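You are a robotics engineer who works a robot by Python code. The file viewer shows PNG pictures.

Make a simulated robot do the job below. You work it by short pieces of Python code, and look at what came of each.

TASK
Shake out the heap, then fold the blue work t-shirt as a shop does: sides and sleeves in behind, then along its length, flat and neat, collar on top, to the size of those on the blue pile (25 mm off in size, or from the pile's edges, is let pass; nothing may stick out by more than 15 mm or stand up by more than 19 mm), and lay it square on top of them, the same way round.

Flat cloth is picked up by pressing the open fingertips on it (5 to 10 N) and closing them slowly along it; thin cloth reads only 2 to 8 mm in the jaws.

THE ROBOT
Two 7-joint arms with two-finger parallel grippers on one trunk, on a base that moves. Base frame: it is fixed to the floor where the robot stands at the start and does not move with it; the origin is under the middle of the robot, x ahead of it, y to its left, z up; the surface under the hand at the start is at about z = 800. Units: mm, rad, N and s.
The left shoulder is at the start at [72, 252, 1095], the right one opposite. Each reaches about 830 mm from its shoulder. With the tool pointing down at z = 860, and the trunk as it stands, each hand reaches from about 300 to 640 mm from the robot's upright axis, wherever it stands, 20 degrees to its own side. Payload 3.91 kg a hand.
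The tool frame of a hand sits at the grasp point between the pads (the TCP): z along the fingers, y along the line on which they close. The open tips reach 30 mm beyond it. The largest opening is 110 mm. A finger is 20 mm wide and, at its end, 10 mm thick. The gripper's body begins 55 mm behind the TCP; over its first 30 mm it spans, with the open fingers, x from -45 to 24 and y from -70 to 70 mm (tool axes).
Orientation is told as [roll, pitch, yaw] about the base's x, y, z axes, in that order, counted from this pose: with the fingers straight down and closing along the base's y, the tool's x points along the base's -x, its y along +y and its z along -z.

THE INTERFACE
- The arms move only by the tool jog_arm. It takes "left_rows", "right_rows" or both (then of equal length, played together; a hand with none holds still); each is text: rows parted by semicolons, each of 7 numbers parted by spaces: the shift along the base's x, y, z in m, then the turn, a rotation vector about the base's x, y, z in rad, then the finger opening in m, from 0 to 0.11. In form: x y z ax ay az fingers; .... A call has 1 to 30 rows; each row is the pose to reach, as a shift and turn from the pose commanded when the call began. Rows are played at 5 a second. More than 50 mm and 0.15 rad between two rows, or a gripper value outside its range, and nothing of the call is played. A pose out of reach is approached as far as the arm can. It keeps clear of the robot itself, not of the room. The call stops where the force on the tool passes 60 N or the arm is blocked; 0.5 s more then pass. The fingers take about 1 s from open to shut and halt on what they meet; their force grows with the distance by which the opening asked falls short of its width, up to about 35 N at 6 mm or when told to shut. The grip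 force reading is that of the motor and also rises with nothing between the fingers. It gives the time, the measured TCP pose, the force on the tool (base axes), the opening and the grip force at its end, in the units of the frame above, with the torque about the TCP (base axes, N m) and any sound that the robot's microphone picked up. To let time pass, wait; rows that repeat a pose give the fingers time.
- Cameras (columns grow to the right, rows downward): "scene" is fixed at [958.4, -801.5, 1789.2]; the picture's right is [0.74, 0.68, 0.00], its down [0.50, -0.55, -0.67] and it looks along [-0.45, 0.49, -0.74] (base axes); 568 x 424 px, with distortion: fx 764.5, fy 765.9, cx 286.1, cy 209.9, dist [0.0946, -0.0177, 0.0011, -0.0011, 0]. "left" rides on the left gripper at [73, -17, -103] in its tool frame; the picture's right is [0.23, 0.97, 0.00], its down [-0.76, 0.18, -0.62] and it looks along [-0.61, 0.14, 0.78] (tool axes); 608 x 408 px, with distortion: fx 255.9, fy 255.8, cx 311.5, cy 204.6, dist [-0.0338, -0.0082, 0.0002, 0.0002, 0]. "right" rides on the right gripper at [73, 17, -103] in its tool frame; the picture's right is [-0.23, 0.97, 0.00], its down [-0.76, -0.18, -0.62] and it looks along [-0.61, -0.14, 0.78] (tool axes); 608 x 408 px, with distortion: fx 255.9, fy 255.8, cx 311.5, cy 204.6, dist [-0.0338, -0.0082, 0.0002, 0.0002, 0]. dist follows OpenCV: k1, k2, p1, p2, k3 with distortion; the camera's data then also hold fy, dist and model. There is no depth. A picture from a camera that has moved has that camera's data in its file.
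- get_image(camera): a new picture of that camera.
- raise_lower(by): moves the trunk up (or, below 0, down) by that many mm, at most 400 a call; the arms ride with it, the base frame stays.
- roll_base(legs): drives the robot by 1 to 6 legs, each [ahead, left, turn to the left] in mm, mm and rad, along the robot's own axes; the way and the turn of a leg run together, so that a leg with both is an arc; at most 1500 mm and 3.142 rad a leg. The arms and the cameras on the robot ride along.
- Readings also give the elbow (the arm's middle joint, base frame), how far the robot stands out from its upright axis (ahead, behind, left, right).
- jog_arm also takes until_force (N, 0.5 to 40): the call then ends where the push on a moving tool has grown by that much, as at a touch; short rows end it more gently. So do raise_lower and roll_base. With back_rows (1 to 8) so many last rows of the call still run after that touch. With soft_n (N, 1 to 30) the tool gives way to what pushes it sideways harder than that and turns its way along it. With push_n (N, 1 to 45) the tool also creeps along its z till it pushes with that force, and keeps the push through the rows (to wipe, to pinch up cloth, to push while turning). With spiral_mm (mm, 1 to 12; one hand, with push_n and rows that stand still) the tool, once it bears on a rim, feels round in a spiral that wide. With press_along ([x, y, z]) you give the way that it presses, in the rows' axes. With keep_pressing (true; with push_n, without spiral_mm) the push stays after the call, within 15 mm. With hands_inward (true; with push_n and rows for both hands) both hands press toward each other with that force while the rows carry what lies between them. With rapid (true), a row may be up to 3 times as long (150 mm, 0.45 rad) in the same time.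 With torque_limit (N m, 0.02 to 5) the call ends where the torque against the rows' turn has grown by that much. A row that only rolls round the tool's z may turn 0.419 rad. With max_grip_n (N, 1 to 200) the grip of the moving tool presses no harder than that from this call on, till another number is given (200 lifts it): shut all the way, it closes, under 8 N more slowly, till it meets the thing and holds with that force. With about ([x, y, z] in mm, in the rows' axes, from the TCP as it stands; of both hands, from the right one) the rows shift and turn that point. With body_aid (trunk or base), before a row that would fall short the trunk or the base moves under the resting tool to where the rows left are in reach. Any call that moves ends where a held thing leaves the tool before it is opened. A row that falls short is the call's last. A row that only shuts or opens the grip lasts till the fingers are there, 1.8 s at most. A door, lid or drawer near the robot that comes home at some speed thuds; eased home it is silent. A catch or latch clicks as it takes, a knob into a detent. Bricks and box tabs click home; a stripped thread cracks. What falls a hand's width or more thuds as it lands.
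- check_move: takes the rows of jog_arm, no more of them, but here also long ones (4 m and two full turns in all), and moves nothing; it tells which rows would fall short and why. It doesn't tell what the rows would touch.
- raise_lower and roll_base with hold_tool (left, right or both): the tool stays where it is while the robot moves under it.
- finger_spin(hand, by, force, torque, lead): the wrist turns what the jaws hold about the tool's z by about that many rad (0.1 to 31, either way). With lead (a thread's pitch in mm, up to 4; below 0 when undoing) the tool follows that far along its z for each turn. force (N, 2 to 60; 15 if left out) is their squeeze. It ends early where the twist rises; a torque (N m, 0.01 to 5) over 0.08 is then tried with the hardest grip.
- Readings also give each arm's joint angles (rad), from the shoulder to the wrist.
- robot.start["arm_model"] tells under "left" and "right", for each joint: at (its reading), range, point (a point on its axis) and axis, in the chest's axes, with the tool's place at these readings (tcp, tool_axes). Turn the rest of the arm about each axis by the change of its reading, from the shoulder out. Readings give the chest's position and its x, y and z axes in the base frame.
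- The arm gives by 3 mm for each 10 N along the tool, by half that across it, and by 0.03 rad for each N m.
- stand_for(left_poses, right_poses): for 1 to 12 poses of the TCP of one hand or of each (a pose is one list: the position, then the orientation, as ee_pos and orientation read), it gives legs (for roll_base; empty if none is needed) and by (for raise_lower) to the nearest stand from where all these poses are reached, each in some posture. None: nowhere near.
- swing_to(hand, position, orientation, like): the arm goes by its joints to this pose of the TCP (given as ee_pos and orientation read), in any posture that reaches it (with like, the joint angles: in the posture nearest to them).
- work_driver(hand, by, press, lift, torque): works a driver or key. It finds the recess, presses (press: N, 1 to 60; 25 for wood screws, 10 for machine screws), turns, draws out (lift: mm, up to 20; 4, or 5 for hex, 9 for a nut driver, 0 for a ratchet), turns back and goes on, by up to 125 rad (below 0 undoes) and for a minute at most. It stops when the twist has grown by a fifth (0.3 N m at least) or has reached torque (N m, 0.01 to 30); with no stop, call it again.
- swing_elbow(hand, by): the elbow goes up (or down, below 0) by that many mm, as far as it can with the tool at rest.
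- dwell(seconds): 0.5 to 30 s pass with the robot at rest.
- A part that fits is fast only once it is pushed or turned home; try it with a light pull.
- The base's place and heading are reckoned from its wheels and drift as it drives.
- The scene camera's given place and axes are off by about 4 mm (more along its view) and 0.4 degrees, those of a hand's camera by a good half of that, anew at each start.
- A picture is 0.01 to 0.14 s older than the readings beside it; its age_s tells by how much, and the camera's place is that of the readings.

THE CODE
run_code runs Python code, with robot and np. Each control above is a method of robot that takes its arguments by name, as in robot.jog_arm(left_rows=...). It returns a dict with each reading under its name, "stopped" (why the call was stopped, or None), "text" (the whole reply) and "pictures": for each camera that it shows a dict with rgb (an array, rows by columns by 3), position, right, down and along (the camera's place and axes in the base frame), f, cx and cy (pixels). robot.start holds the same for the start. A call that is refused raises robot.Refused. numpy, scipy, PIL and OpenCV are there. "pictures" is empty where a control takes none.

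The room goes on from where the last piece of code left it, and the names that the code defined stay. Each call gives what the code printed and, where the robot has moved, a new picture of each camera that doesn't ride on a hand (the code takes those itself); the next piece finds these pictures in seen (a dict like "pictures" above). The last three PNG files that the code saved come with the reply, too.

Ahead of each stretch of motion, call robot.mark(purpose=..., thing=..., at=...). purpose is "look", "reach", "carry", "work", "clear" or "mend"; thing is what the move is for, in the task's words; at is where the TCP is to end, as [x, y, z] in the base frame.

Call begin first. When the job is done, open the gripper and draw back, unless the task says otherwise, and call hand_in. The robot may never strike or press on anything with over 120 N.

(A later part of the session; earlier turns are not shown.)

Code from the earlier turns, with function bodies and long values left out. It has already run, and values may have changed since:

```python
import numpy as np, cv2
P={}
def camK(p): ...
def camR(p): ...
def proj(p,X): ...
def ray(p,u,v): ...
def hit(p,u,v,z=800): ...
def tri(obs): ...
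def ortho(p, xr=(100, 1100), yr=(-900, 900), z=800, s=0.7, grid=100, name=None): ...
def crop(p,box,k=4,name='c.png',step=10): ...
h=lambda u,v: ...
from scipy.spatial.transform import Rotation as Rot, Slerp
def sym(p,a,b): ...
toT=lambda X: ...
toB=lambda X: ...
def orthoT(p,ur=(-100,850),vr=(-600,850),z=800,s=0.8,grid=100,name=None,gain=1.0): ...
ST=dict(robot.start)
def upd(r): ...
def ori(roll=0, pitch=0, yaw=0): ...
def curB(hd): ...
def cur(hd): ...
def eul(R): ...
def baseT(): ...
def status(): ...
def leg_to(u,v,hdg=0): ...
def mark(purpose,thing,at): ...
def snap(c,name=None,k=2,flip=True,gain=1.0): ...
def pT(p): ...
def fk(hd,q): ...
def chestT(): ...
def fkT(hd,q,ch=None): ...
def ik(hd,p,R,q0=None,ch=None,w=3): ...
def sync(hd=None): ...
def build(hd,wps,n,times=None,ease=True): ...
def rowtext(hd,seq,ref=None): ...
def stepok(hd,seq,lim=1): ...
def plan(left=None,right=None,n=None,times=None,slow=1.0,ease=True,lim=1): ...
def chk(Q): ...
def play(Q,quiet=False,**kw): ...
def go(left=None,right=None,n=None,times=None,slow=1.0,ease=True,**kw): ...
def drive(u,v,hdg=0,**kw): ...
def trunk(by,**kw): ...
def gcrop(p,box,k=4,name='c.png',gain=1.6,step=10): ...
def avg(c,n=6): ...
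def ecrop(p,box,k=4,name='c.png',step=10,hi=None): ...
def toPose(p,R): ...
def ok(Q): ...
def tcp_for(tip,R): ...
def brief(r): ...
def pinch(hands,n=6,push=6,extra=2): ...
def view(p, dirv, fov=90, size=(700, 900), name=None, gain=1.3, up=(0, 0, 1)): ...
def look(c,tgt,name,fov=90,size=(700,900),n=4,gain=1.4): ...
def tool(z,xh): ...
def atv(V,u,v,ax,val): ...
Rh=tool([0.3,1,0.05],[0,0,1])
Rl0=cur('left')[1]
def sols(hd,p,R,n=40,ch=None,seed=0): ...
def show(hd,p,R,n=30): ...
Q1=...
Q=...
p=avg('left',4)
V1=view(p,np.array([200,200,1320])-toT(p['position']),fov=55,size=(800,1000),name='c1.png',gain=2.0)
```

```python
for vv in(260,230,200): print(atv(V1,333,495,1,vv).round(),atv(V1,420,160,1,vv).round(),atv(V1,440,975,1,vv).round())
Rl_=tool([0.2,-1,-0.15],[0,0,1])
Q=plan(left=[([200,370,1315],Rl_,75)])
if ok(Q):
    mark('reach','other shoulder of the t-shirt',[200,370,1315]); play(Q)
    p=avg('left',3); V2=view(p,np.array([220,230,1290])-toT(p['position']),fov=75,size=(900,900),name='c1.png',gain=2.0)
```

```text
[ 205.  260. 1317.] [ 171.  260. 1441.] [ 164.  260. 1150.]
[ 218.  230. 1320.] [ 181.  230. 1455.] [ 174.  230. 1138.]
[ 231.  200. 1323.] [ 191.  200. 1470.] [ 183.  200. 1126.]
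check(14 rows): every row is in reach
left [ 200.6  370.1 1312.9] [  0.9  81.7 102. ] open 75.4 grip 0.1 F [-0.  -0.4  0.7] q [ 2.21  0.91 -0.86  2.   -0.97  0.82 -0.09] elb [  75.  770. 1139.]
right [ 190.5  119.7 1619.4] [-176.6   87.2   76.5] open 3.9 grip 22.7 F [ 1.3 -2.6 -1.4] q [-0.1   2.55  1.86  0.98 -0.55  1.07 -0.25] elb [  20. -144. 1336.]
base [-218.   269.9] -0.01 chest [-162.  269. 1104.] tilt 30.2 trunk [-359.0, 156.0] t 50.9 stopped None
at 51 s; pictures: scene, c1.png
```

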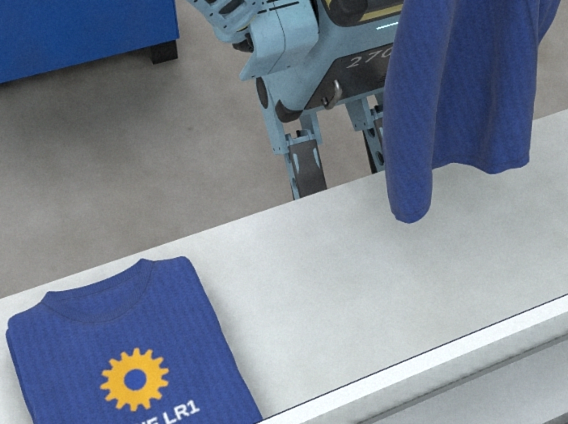

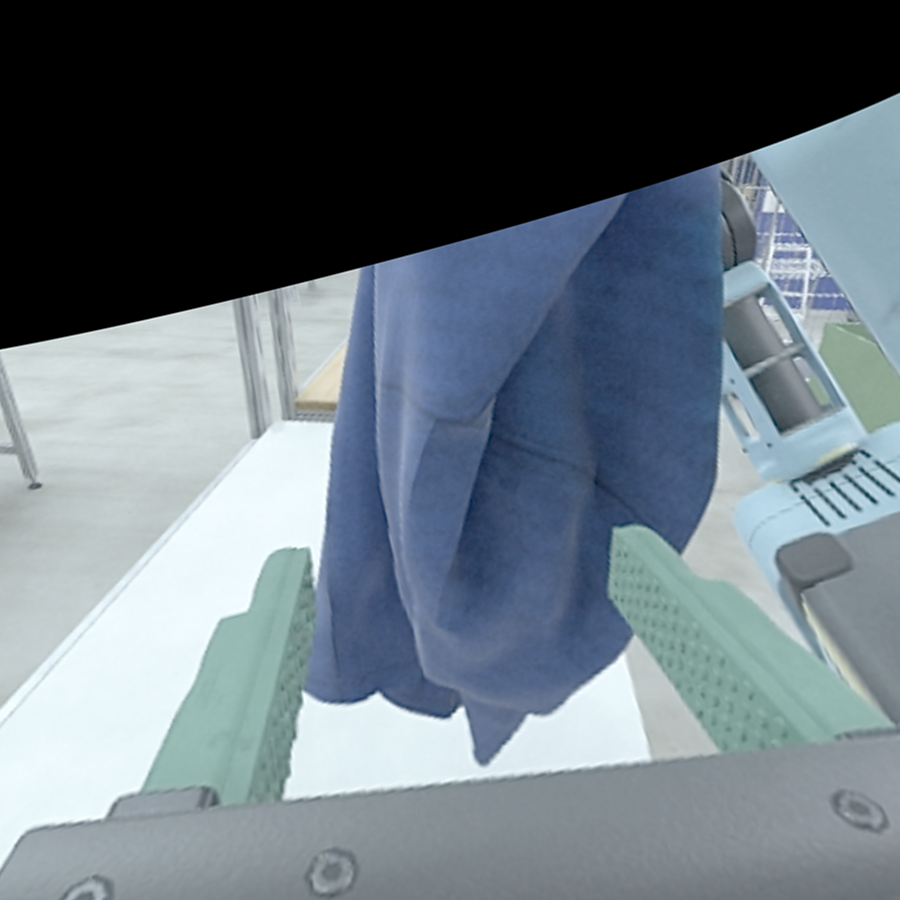

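```python
print('junction',tri([(V1,331,493),(V2,487,415)]))
print('junction b',tri([(V1,333,445),(V2,495,392)]))
print('front seam',tri([(V1,275,483),(V2,415,403)]),tri([(V1,290,485),(V2,435,420)]))
print('back seam',tri([(V1,345,525),(V2,497,437)]),tri([(V1,490,605),(V2,596,480)]))
print('cuff',tri([(V1,297,910),(V2,424,672)]))
ecrop(P['left'],(220,30,400,210),5,'c2.png')
for X in ([205,260,1317],[218,230,1320],[231,200,1323]): print(proj(V2,X),proj(pT(P['left']),X))
```

```text
junction (array([ 204.57685694,  261.33290987, 1318.64590365]), [np.float64(1.276852490178425), np.float64(1.2768524901780909)])
junction b (array([ 200.36584798,  273.50993067, 1333.48233536]), [np.float64(0.7732428261149399), np.float64(0.7732428261151356)])
front seam (array([ 230.63954412,  258.30159183, 1322.56875948]), [np.float64(0.3320390805534708), np.float64(0.3320390805534053)]) (array([ 221.29791517,  266.60919358, 1320.07939516]), [np.float64(1.4652010568428169), np.float64(1.4652010568428613)])
back seam (array([ 200.8216222 ,  255.93162375, 1307.20742896]), [np.float64(1.651689057289035), np.float64(1.6516890572889444)]) (array([ 154.23670959,  226.34569337, 1276.02906616]), [np.float64(0.14923932268978607), np.float64(0.14923932268956397)])
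cuff (array([ 234.41063711,  226.97436802, 1153.94080399]), [np.float64(0.1513618974293365), np.float64(0.1513618974293024)])
[[483.24984843 419.96373244]] [[339.29917287  98.52702863]]
[[454.73557861 385.59964219]] [[331.09061461  77.61294718]]
[[431.80354623 357.96300847]] [[324.19770775  60.15078324]]
at 51 s; pictures: c2.png
```

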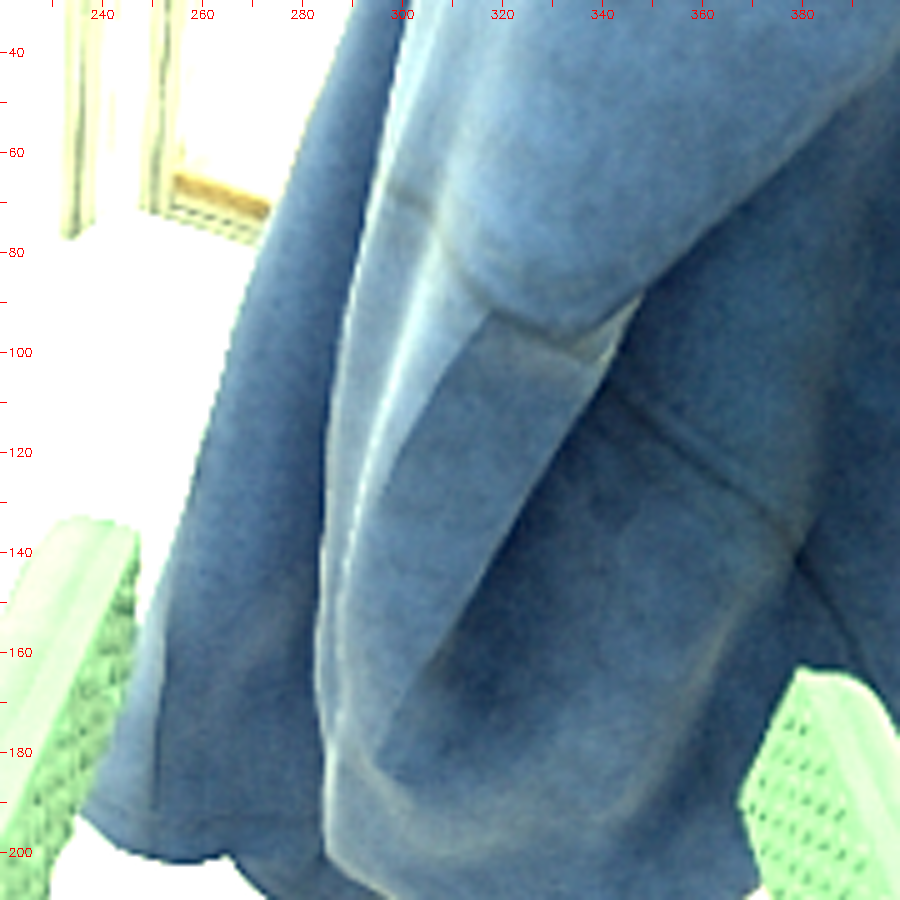

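```python
J=np.array([206,265,1322.]); Rj=tool([0.28,-1,-0.25],[0,0,1]); zj=Rj[:,2]
Q=plan(left=[(J-50*zj,Rj,66),(J-2*zj,Rj,66)],slow=2.2)
if ok(Q):
    mark('reach','other shoulder of the t-shirt',J); play(Q)
    snap('left','left.png',gain=1.7)
```

```text
check(6 rows): every row is in reach
left [ 206.   266.9 1320.7] [  1.   76.8 106.4] open 67.4 grip 0.1 F [-0.1 -0.6  0.7] q [ 2.45  0.66 -1.09  1.94 -1.28  0.75  0.26] elb [ 114.  705. 1203.]
right [ 190.4  119.9 1619.5] [-176.6   87.2   76.5] open 3.9 grip 23.8 F [ 1.1 -2.8 -1.4] q [-0.1   2.55  1.86  0.99 -0.55  1.07 -0.25] elb [  20. -144. 1336.]
base [-218.   269.9] -0.01 chest [-162.  270. 1105.] tilt 30.1 trunk [-359.0, 156.0] t 53.1 stopped None
at 53 s; pictures: scene, left.png
```

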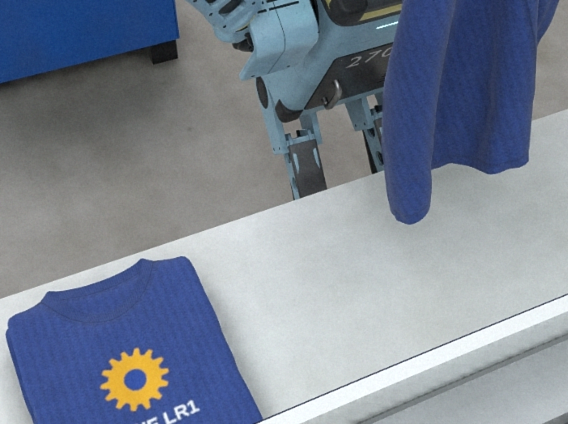

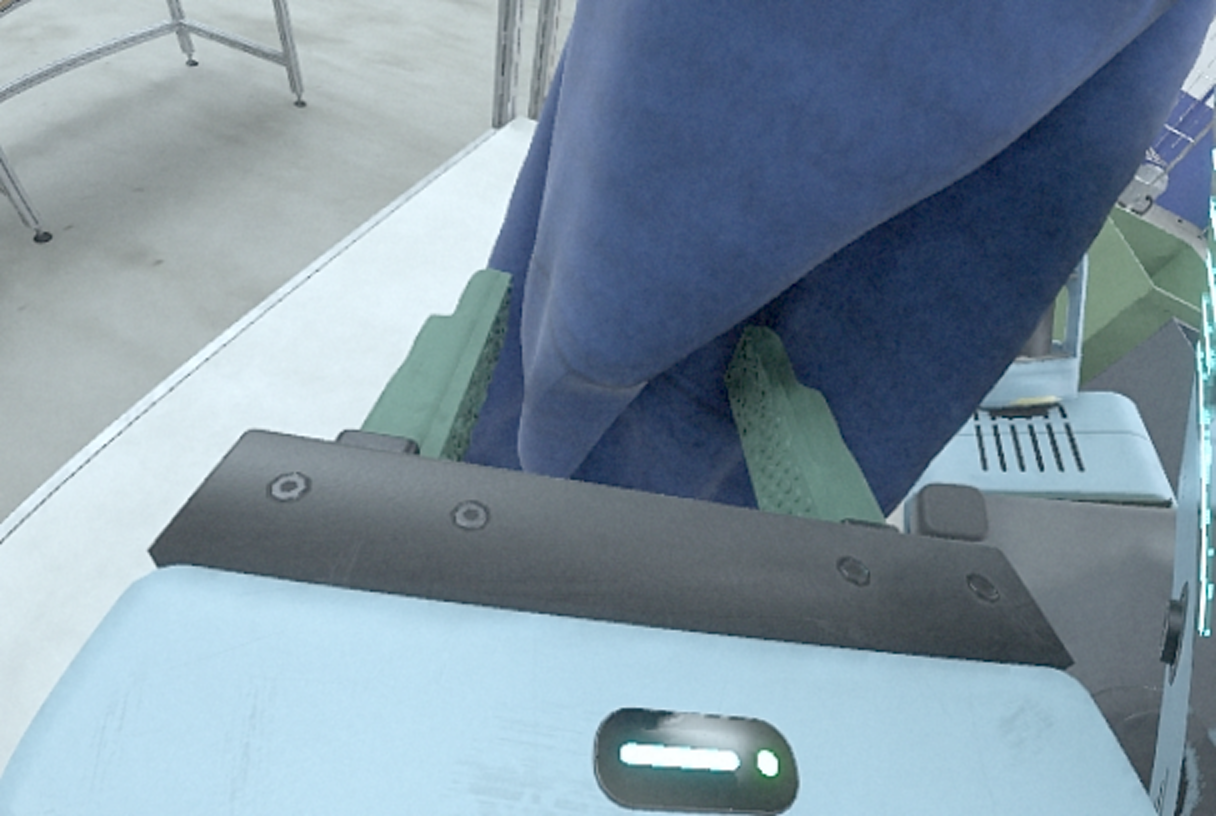

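```python
mark('reach','other shoulder of the t-shirt',J+4*zj)
go(left=[(J+4*zj,Rj,30),(J+4*zj,Rj,0),(J+4*zj,Rj,0)],n=8,times=[3,6,8],ease=False)
snap('left','left.png',gain=1.7)
print(np.linalg.norm(cur('left')[0]-cur('right')[0]))
```

```text
left [ 208.1  262.1 1318.5] [  0.8  76.7 106.2] open 2.8 grip 27.1 F [-0.2 -0.5  0.7] q [ 2.44  0.65 -1.1   1.94 -1.29  0.75  0.26] elb [ 116.  702. 1203.]
right [ 190.4  120.  1619.5] [-176.7   87.2   76.4] open 3.9 grip 23.5 F [ 1.  -2.9 -1.3] q [-0.1   2.55  1.86  0.99 -0.55  1.07 -0.25] elb [  20. -144. 1336.]
base [-218.   269.9] -0.01 chest [-162.  270. 1105.] tilt 30.1 trunk [-359.0, 156.0] t 55.9 stopped None
333.3338266663016
at 56 s; pictures: scene, left.png
```

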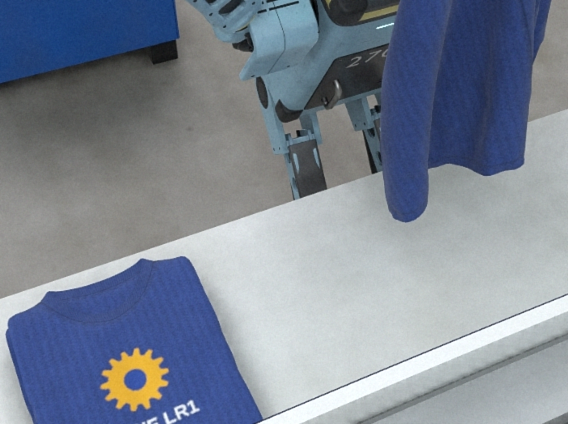

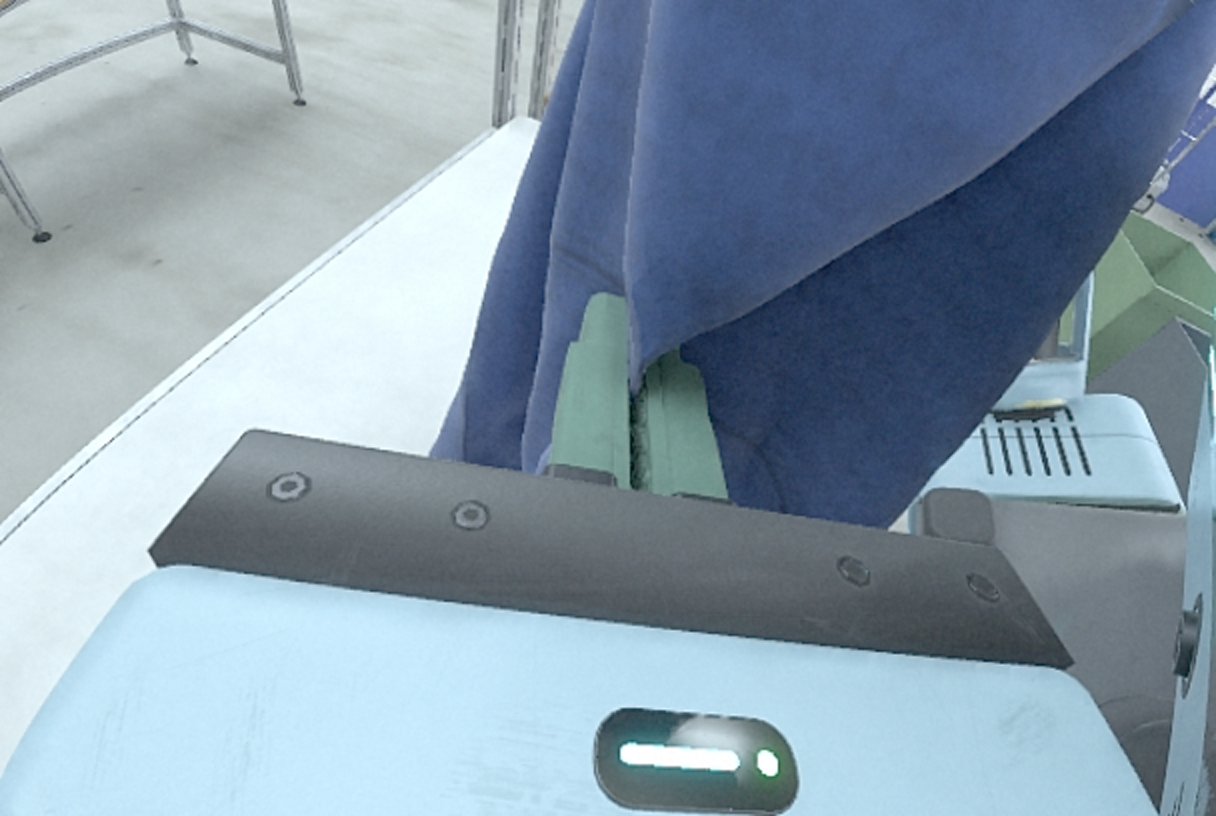

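```python
def spread(u,vc,z,w,dn,fw,yaw=0):
    Rz=Rot.from_euler('z',yaw,degrees=True).as_matrix(); c=np.array([u,vc,z],float); out={}
    for hd,s in(('left',1),('right',-1)):
        d=np.array([np.sin(np.radians(fw))*np.cos(np.radians(dn)),-s*np.cos(np.radians(fw))*np.cos(np.radians(dn)),-np.sin(np.radians(dn))])
        xh=np.array([0,-s*np.sin(np.radians(dn)),np.cos(np.radians(dn))])
        out[hd]=(c+Rz@np.array([0,s*w/2,0]),Rz@tool(d,xh))
    return out
for u,z,dn,fw in((260,1540,30,20),(250,1540,20,20),(250,1540,10,25),(240,1520,20,25)):
    W=spread(u,270,z,375,dn,fw)
    Q=plan(left=[([250,390,1420],tool([0.3,-1,-0.3],[0,0,1])),W['left']],right=[([225,105,1580],tool([0.33,1,-0.1],[0,0,1])),W['right']],times=[1,2],slow=1.6)
    print(u,z,dn,fw); 
    if ok(Q): break
```

```text
260 1540 30 20
check(11 rows): left hand would fall short: row 11 (row 11: joint 1 at its end (1 is at the shoulder); short by 7.0 mm and 0.017 rad; the last pose is in reach with the trunk moved by 100.0 mm; with body_aid the robot looks for a place from which the rows are in reach)
right hand would fall short: row 7, 8, 9, 10, 11 (row 7: joint 2 at its end (1 is at the shoulder); short by 14.0 mm and 0.105 rad; the last pose is in reach with the trunk moved by 100.0 mm; with body_aid the robot looks for a place from which the rows are in reach)
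250 1540 20 20
check(11 rows): right hand would fall short: row 8, 9, 10, 11 (row 8: joint 2 at its end (1 is at the shoulder); short by 10.0 mm and 0.07 rad; another posture of the arm reaches the last pose; with body_aid the robot looks for a place from which the rows are in reach)
250 1540 10 25
check(11 rows): every row is in reach
at 57 s; pictures: scene
```

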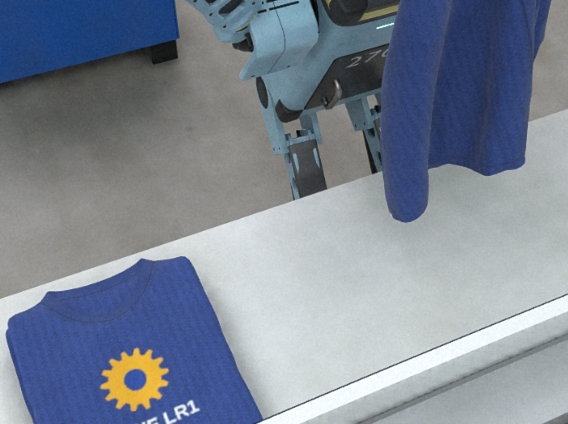

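```python
for u,z,dn,fw in((240,1500,20,22),(240,1500,15,25),(245,1510,10,25)):
    W=spread(u,270,z,375,dn,fw)
    Q=plan(left=[([235,385,1400],tool([0.3,-1,-0.3],[0,0,1])),W['left']],right=[([215,105,1560],tool([0.33,1,-0.1],[0,0,1])),W['right']],times=[1,2],slow=1.7)
    if ok(Q):
        print(u,z,dn,fw); mark('work','shake out the heap',W['left'][0]); play(Q)
        snap('left','left.png',gain=1.5); snap('right','right.png',gain=1.5); break
```

```text
check(11 rows): every row is in reach
240 1500 20 22
left [ 240.5  458.1 1497.5] [-18.6  68.9  91.8] open 2.8 grip 27.2 F [-0.1 -0.8  0. ] q [ 2.76  0.63 -0.93  1.11 -0.99  1.5  -0.27] elb [  69.  698. 1282.]
right [ 240.6   82.1 1499.5] [ 19.1  69.  -91.5] open 3.9 grip 23.3 F [ 1.  -1.9 -0.5] q [-0.17  2.44  1.77  1.1  -0.66  1.35 -0.41] elb [  26. -174. 1308.]
base [-218.   269.9] -0.01 chest [-162.  270. 1105.] tilt 30.2 trunk [-359.0, 156.0] t 59.5 stopped None
at 60 s; pictures: scene, left.png, right.png
```

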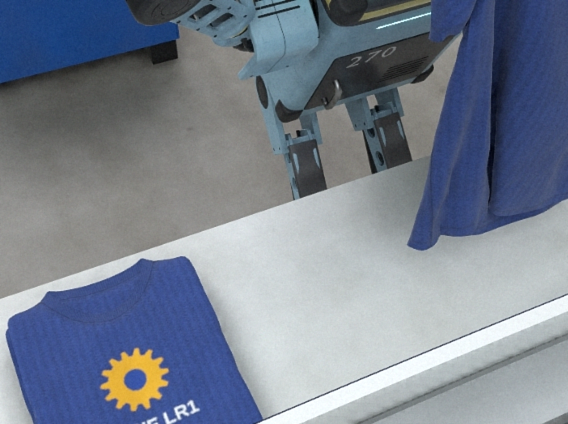

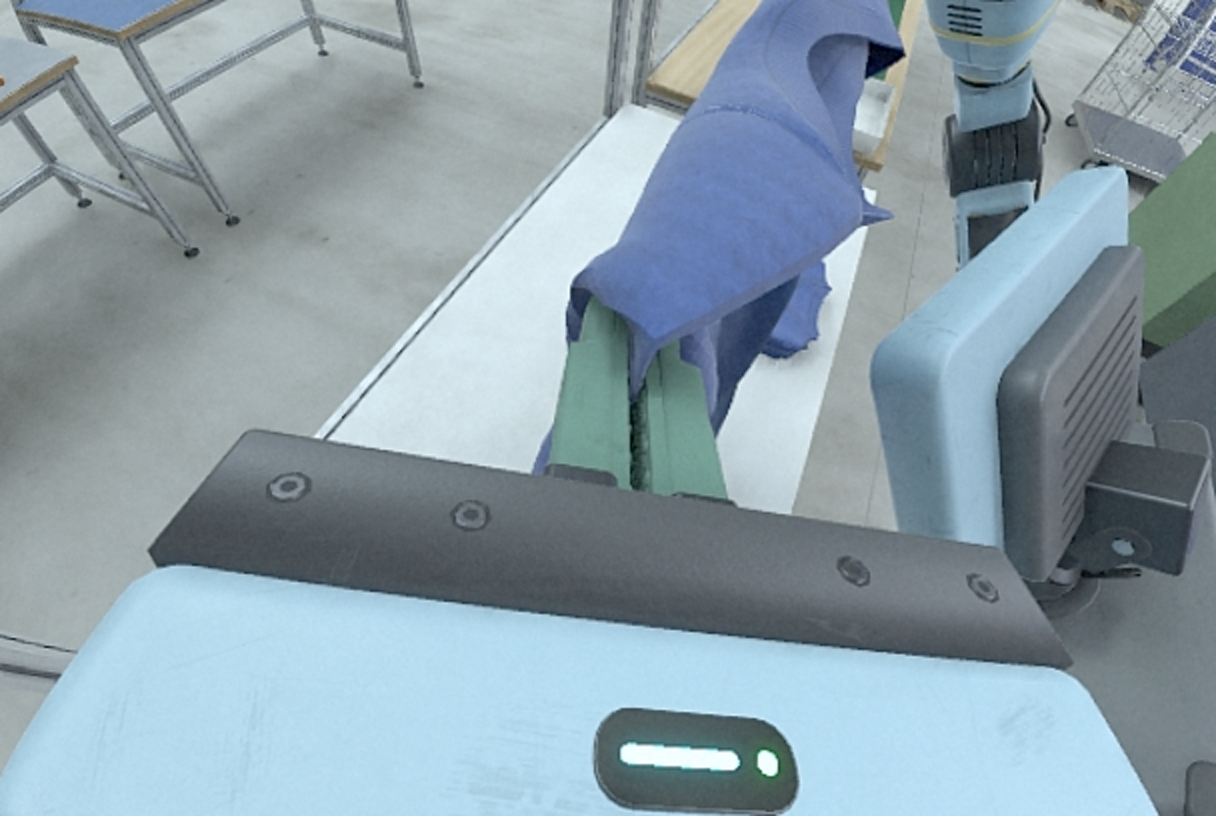

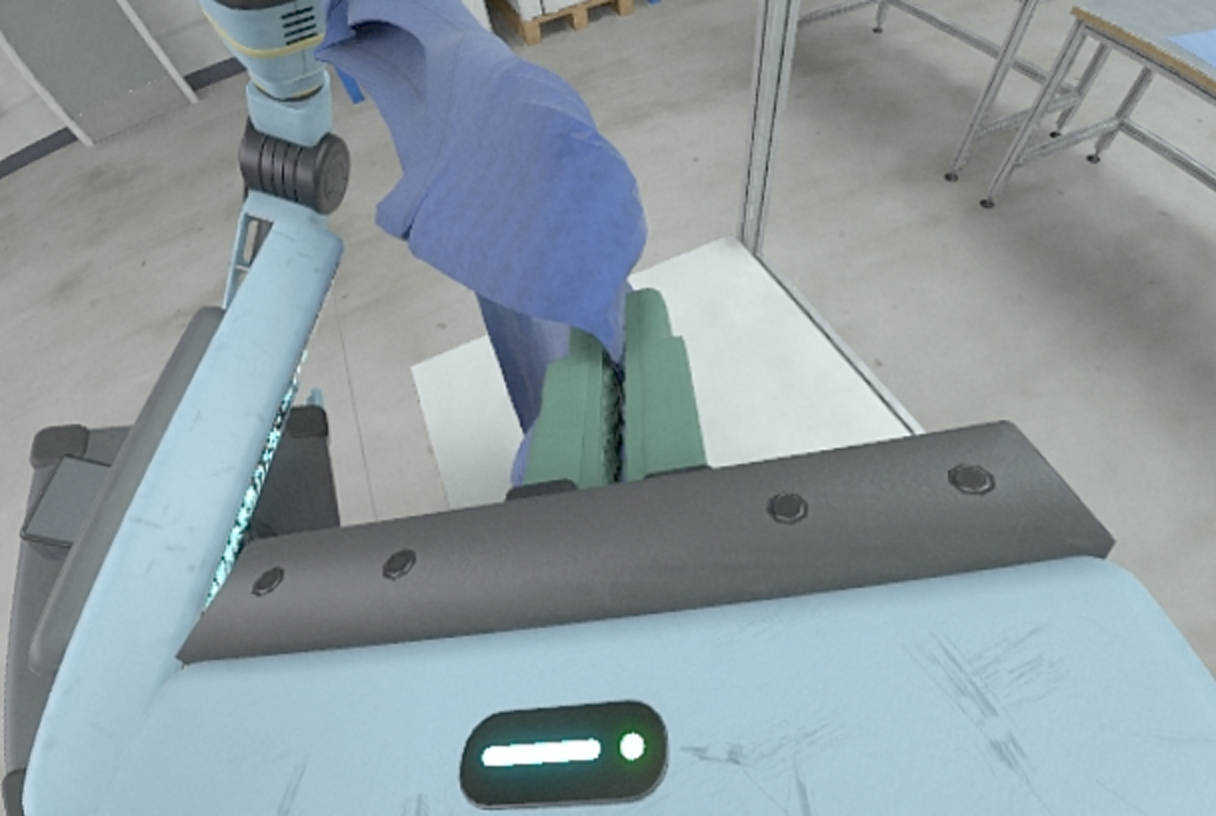

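```python
mark('work','shake out the heap',[240,458,1640])
trunk(140)
for u,z,dn,fw in((200,1560,45,20),(200,1560,35,20),(200,1560,30,20),(220,1560,25,20)):
    W=spread(u,270,z,395,dn,fw)
    Q=plan(left=[W['left']],right=[W['right']],slow=1.7)
    print(u,z,dn,fw)
    if ok(Q): break
```

```text
left [ 245.4  458.1 1633.8] [-18.6  68.9  91.9] open 2.8 grip 27.4 F [ 0.3 -1.  -0.1] q [ 2.34  0.52 -0.82  0.94 -1.13  1.56 -0.4 ] elb [  43.  667. 1425.]
right [ 244.8   82.2 1636.3] [ 17.9  68.5 -93.1] open 3.9 grip 23.3 F [ 1.3 -1.5 -1.3] q [-0.33  2.56  1.19  0.92 -0.21  1.29 -0.74] elb [ -44. -142. 1494.]
base [-217.8  270. ] -0.01 chest [-217.  270. 1249.] tilt 11.2 trunk [-499.0, 16.0] t 62.5 stopped None
200 1560 45 20
check(6 rows): every row is in reach
at 63 s; pictures: scene
```

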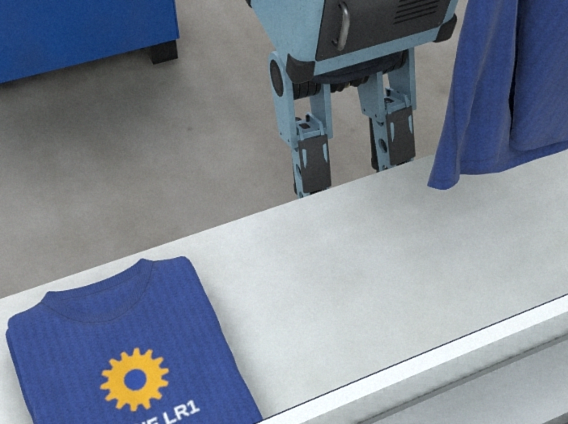

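```python
for u,z,dn,fw in((170,1550,55,20),(170,1550,50,20),(190,1560,45,20)):
    W=spread(u,270,z,385,dn,fw)
    Q=plan(left=[W['left']],right=[W['right']],slow=1.7)
    if ok(Q):
        print(u,z,dn,fw); mark('work','shake out the heap',W['left'][0]); play(Q)
        snap('left','left.png',gain=1.5); snap('right','right.png',gain=1.5); break
```

```text
check(9 rows): every row is in reach
170 1550 55 20
left [ 165.   462.4 1553.2] [-11.2  33.3  90.3] open 2.8 grip 27.5 F [ 0.1 -0.1 -0.7] q [ 2.48  0.59 -1.12  1.16 -0.97  1.94 -0.45] elb [  11.  684. 1449.]
right [ 166.    77.3 1553.6] [ 11.4  33.9 -89.9] open 3.9 grip 23.3 F [ 0.2 -0.8 -0.5] q [-0.19  2.56  1.1   1.16 -0.4   1.66 -0.79] elb [ -80. -143. 1514.]
base [-218.   269.9] -0.01 chest [-220.  270. 1251.] tilt 10.8 trunk [-499.0, 16.0] t 67.3 stopped None
at 68 s; pictures: scene, left.png, right.png
```

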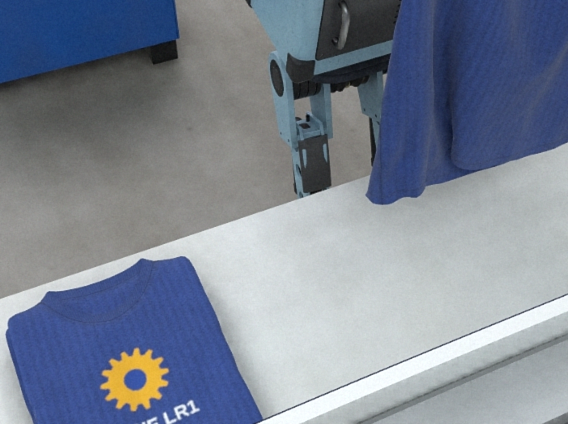

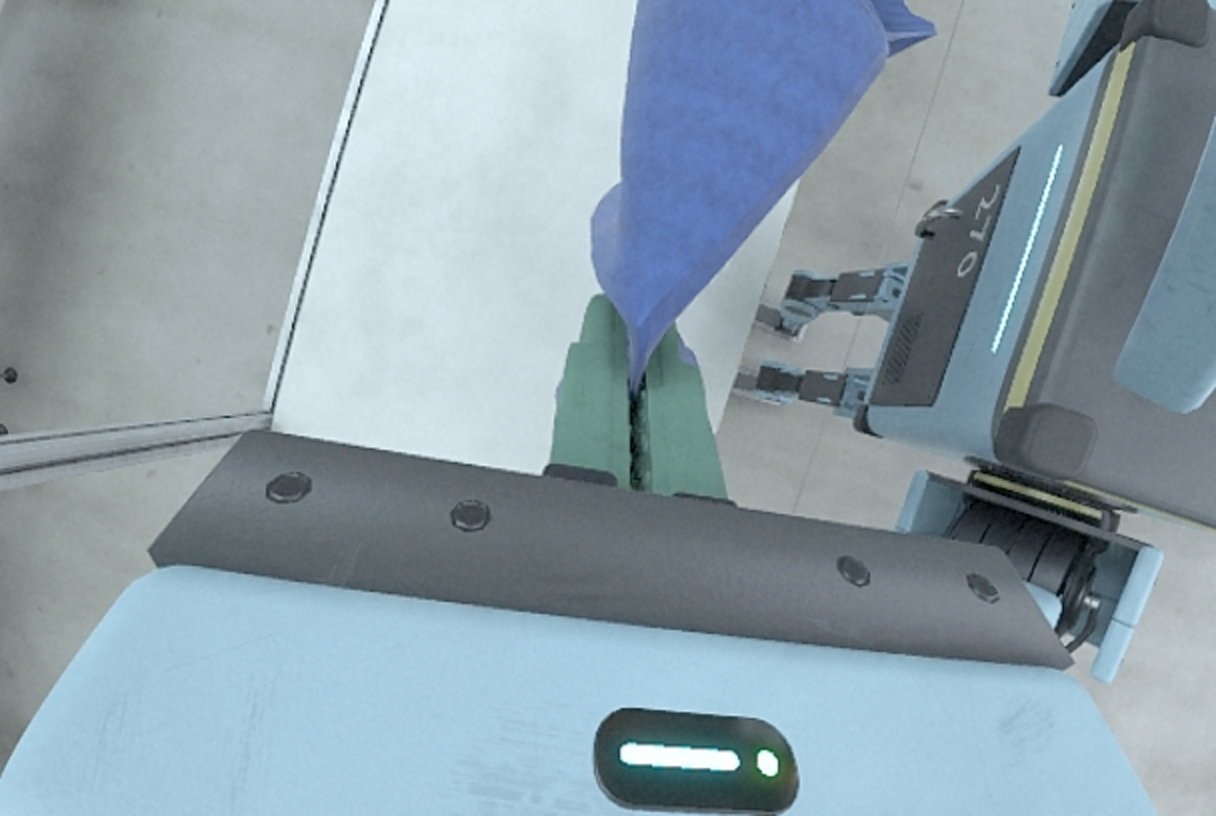

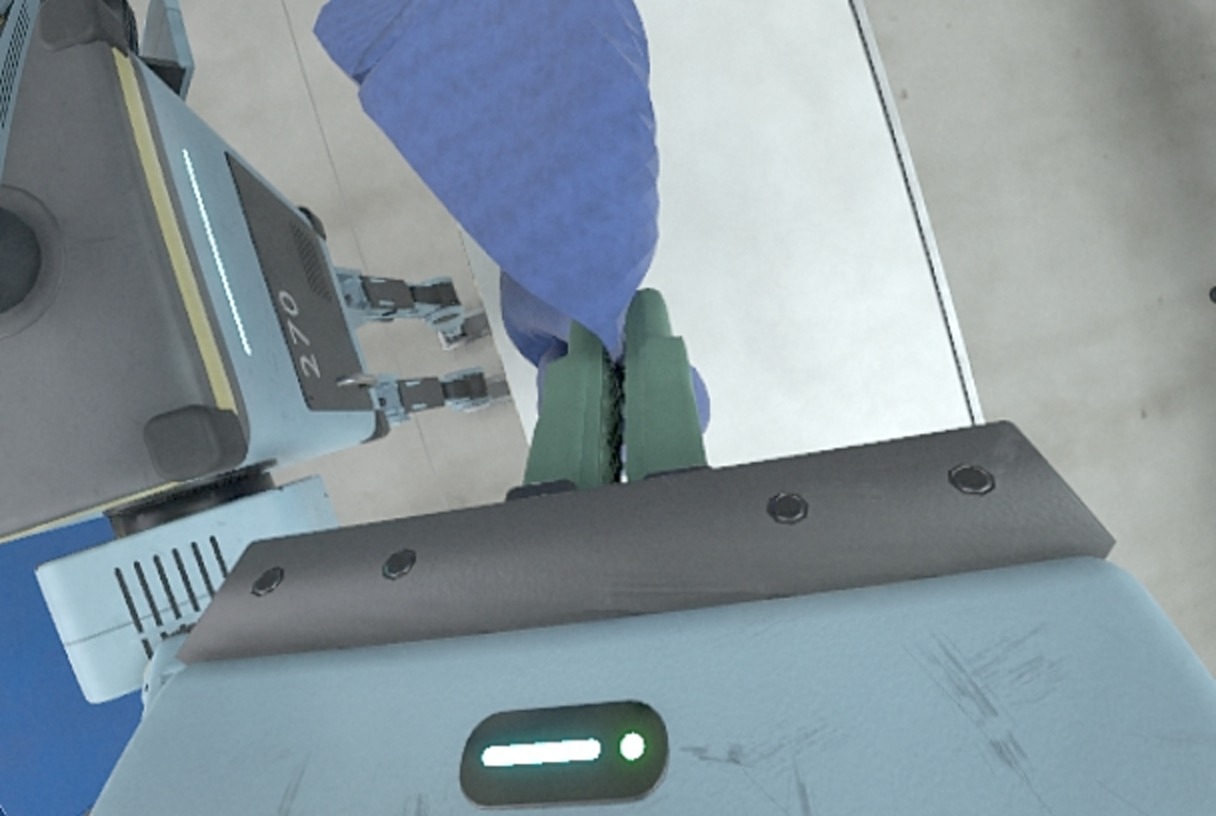

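```python
W=spread(165,270,1548,430,55,20)
Q=plan(left=[W['left']],right=[W['right']],n=8,ease=False)
if ok(Q):
    mark('work','shake out the heap',W['left'][0]); play(Q,until_force=2.5)
    snap('left','left.png',gain=1.5); snap('right','right.png',gain=1.5)
```

```text
check(8 rows): every row is in reach
stopped in row 8 (right hand): the force on the tool changed by as much as was asked; the commanded pose now lies on the row's line, as far along as the tool got
left [ 161.7  479.4 1551.2] [-11.3  33.4  90.2] open 2.8 grip 27.3 F [ 0.2 -2.3 -0.7] q [ 2.52  0.64 -1.2   1.18 -0.92  1.92 -0.48] elb [  -0.  698. 1450.]
right [ 162.    60.9 1551.8] [ 11.2  33.6 -90. ] open 3.9 grip 23.3 F [ 0.4  1.1 -0.3] q [-0.17  2.53  1.09  1.17 -0.41  1.68 -0.8 ] elb [ -85. -153. 1510.]
base [-218.   269.9] -0.01 chest [-219.  270. 1250.] tilt 11.0 trunk [-499.0, 16.0] t 71.0 stopped stopped in row 8 (right hand): the force on the tool changed by as much as was asked; the commanded pose now lies on the row's line, as far along as the tool got
at 72 s; pictures: scene, left.png, right.png
```

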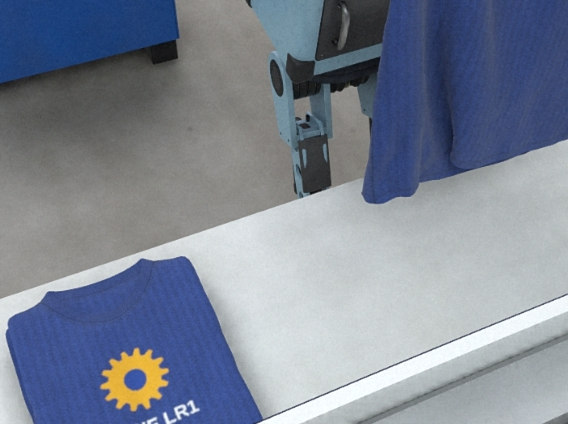

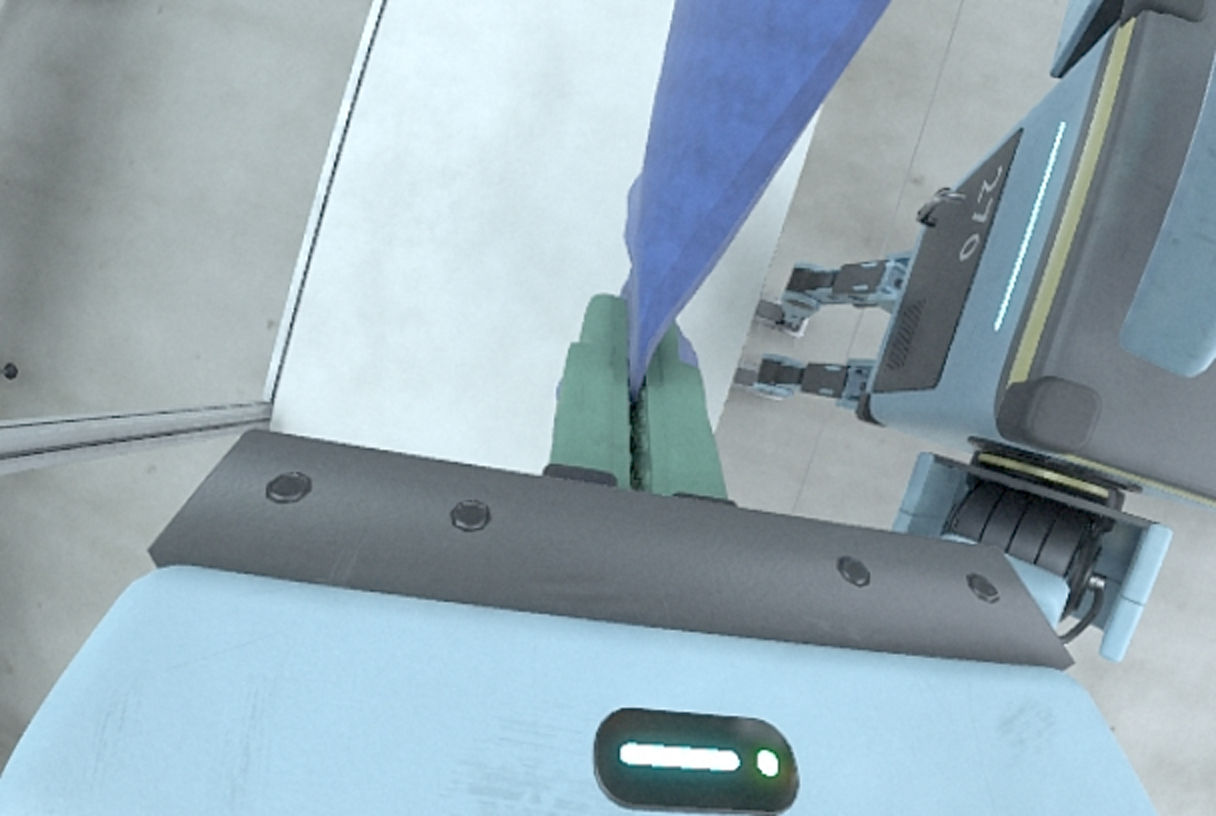

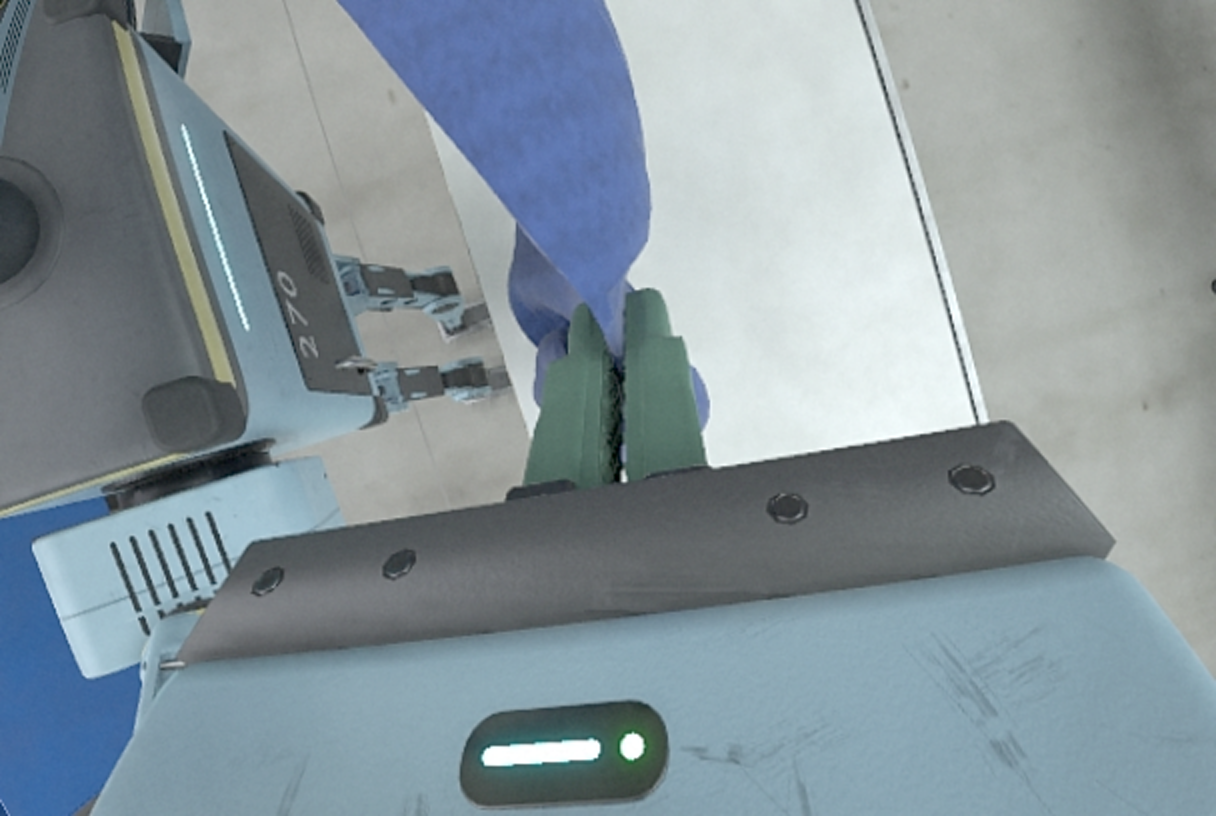

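```python
A=spread(160,270,1555,410,55,20); B=spread(225,270,1485,410,55,20)
Q={hd:[(*X[hd],0) for X in (B,B,A,A,B,B,A,A,B,B,A,A)] for hd in('left','right')}
if ok(Q):
    mark('work','shake out the heap',A['left'][0]); play(Q,rapid=True)
```

```text
check(12 rows): every row is in reach
left [ 161.1  476.6 1554.5] [-11.4  33.4  90.2] open 2.8 grip 26.4 F [-0.  -1.5 -0.7] q [ 2.52  0.62 -1.18  1.16 -0.93  1.93 -0.48] elb [1.000e+00 6.930e+02 1.451e+03]
right [ 161.4   64.9 1553.6] [ 11.2  33.4 -90.3] open 3.9 grip 23.2 F [ 0.4  0.2 -0.5] q [-0.17  2.54  1.07  1.16 -0.4   1.67 -0.81] elb [ -87. -148. 1513.]
base [-218.   269.9] -0.01 chest [-220.  270. 1250.] tilt 10.9 trunk [-499.0, 16.0] t 75.8 stopped None
at 76 s; pictures: scene
```

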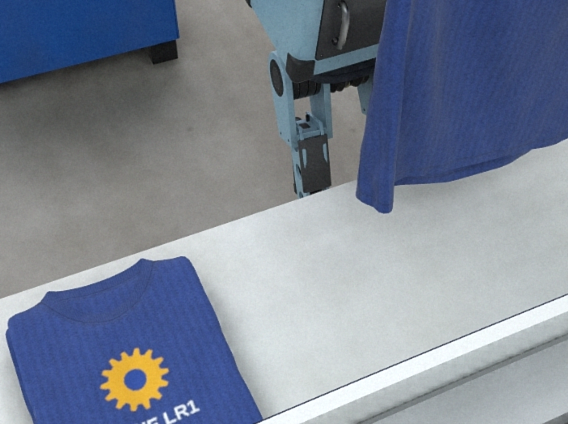

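```python
S2=pT(snap('scene'))
for q in [(358,200),(390,212),(400,185),(480,174),(560,144)]: print(q,[atv(S2,*q,0,uu).round() for uu in(120,165,210)])
print(ST['stands out'])
def lay(uc,v,z,w,far_out,near_in,lean,sgn):
    # shoulders in a line along u; travel along sgn*v.  sgn=-1: left hand far; sgn=+1: right hand far
    out={}
    farh,nearh=('left','right') if sgn<0 else ('right','left')
    for hd,s,a in((farh,1,far_out),(nearh,-1,near_in)):
        d=np.array([np.tan(np.radians(a)),-sgn*np.tan(np.radians(lean)),-1]); 
        out[hd]=(np.array([uc+s*w/2,v,z],float),tool(d,[-s,0,0]))
    return out
for sgn in(-1,1):
  for uc in(250,300):
    for fo,lean in((0,0),(15,0),(15,25),(30,25)):
        ps=[lay(uc,v,z,410,fo,20,lean,sgn) for v,z in((300,950),(300,835))]
        r=robot.stand_for(left_poses=[toPose(*x['left']) for x in ps],right_poses=[toPose(*x['right']) for x in ps])
        print(sgn,uc,fo,lean,{k:v for k,v in r.items() if k in('legs','by')})
```

```text
(358, 200) [array([120.,  87., 891.]), array([165.,  59., 948.]), array([ 210.,   31., 1004.])]
(390, 212) [array([120., 153., 832.]), array([165., 120., 892.]), array([210.,  88., 953.])]
(400, 185) [array([120., 164., 892.]), array([165., 131., 949.]), array([ 210.,   98., 1006.])]
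(480, 174) [array([120., 327., 849.]), array([165., 284., 909.]), array([210., 240., 968.])]
(560, 144) [array([120., 492., 855.]), array([165., 438., 914.]), array([210., 384., 974.])]
[430.0, 280.0, 500.0, 500.0]
-1 250 0 0 {'legs': [[75.0, 150.0, 0.0], [0.0, 0.0, -1.047]], 'by': 0.0}
-1 250 15 0 {'legs': [[0.0, 150.0, 0.0], [0.0, 0.0, -1.047]], 'by': 0.0}
-1 250 15 25 {'legs': [[75.0, 0.0, 0.0], [0.0, 0.0, -0.524]], 'by': 0.0}
-1 250 30 25 {'legs': [[75.0, 0.0, 0.0], [0.0, 0.0, -0.524]], 'by': 0.0}
-1 300 0 0 {'legs': [[75.0, 150.0, 0.0], [0.0, 0.0, -1.047]], 'by': 0.0}
-1 300 15 0 {'legs': [[75.0, 0.0, 0.0], [0.0, 0.0, -0.524]], 'by': 0.0}
-1 300 15 25 {'legs': [[75.0, 75.0, 0.0], [0.0, 0.0, -1.047]], 'by': 0.0}
-1 300 30 25 {'legs': [[0.0, 0.0, -0.524]], 'by': -100.0}
1 250 0 0 {'legs': [[75.0, -75.0, 0.0], [0.0, 0.0, 1.047]], 'by': 0.0}
1 250 15 0 {'legs': [[0.0, -75.0, 0.0], [0.0, 0.0, 1.047]], 'by': 0.0}
1 250 15 25 {'legs': [[0.0, 0.0, 1.047]], 'by': 0.0}
1 250 30 25 {'legs': [[0.0, 0.0, 0.524]], 'by': -100.0}
1 300 0 0 {'legs': [[75.0, -75.0, 0.0], [0.0, 0.0, 1.047]], 'by': 0.0}
1 300 15 0 {'legs': [[75.0, -75.0, 0.0], [0.0, 0.0, 1.047]], 'by': 0.0}
1 300 15 25 {'legs': [[75.0, 0.0, 0.0], [0.0, 0.0, 0.524]], 'by': -100.0}
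1 300 30 25 {'legs': [[75.0, 0.0, 0.0], [0.0, 0.0, 0.524]], 'by': -100.0}
at 79 s; pictures: scene
```

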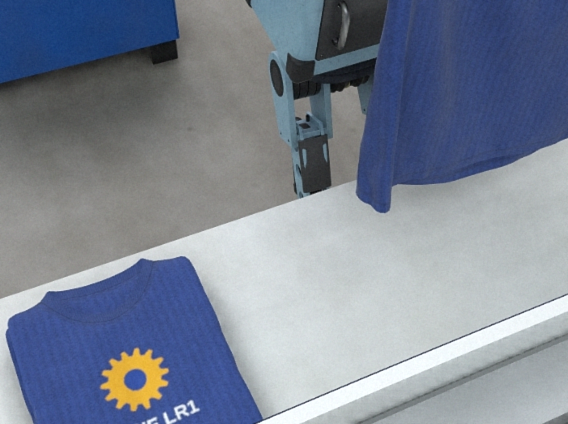

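```python
a=avg('left',4); b=avg('right',4)
Va=view(a,np.array([-200,270,500])-toT(a['position']),fov=40,size=(900,900),name='c1.png',up=(1,0,0),gain=1.2)
Vb=view(b,np.array([-200,270,500])-toT(b['position']),fov=40,size=(900,900),name='c2.png',up=(1,0,0),gain=1.2)
crop(P['scene'],(240,0,440,220),4,'c3.png')
```

```text
at 79 s; pictures: c1.png, c2.png, c3.png
```

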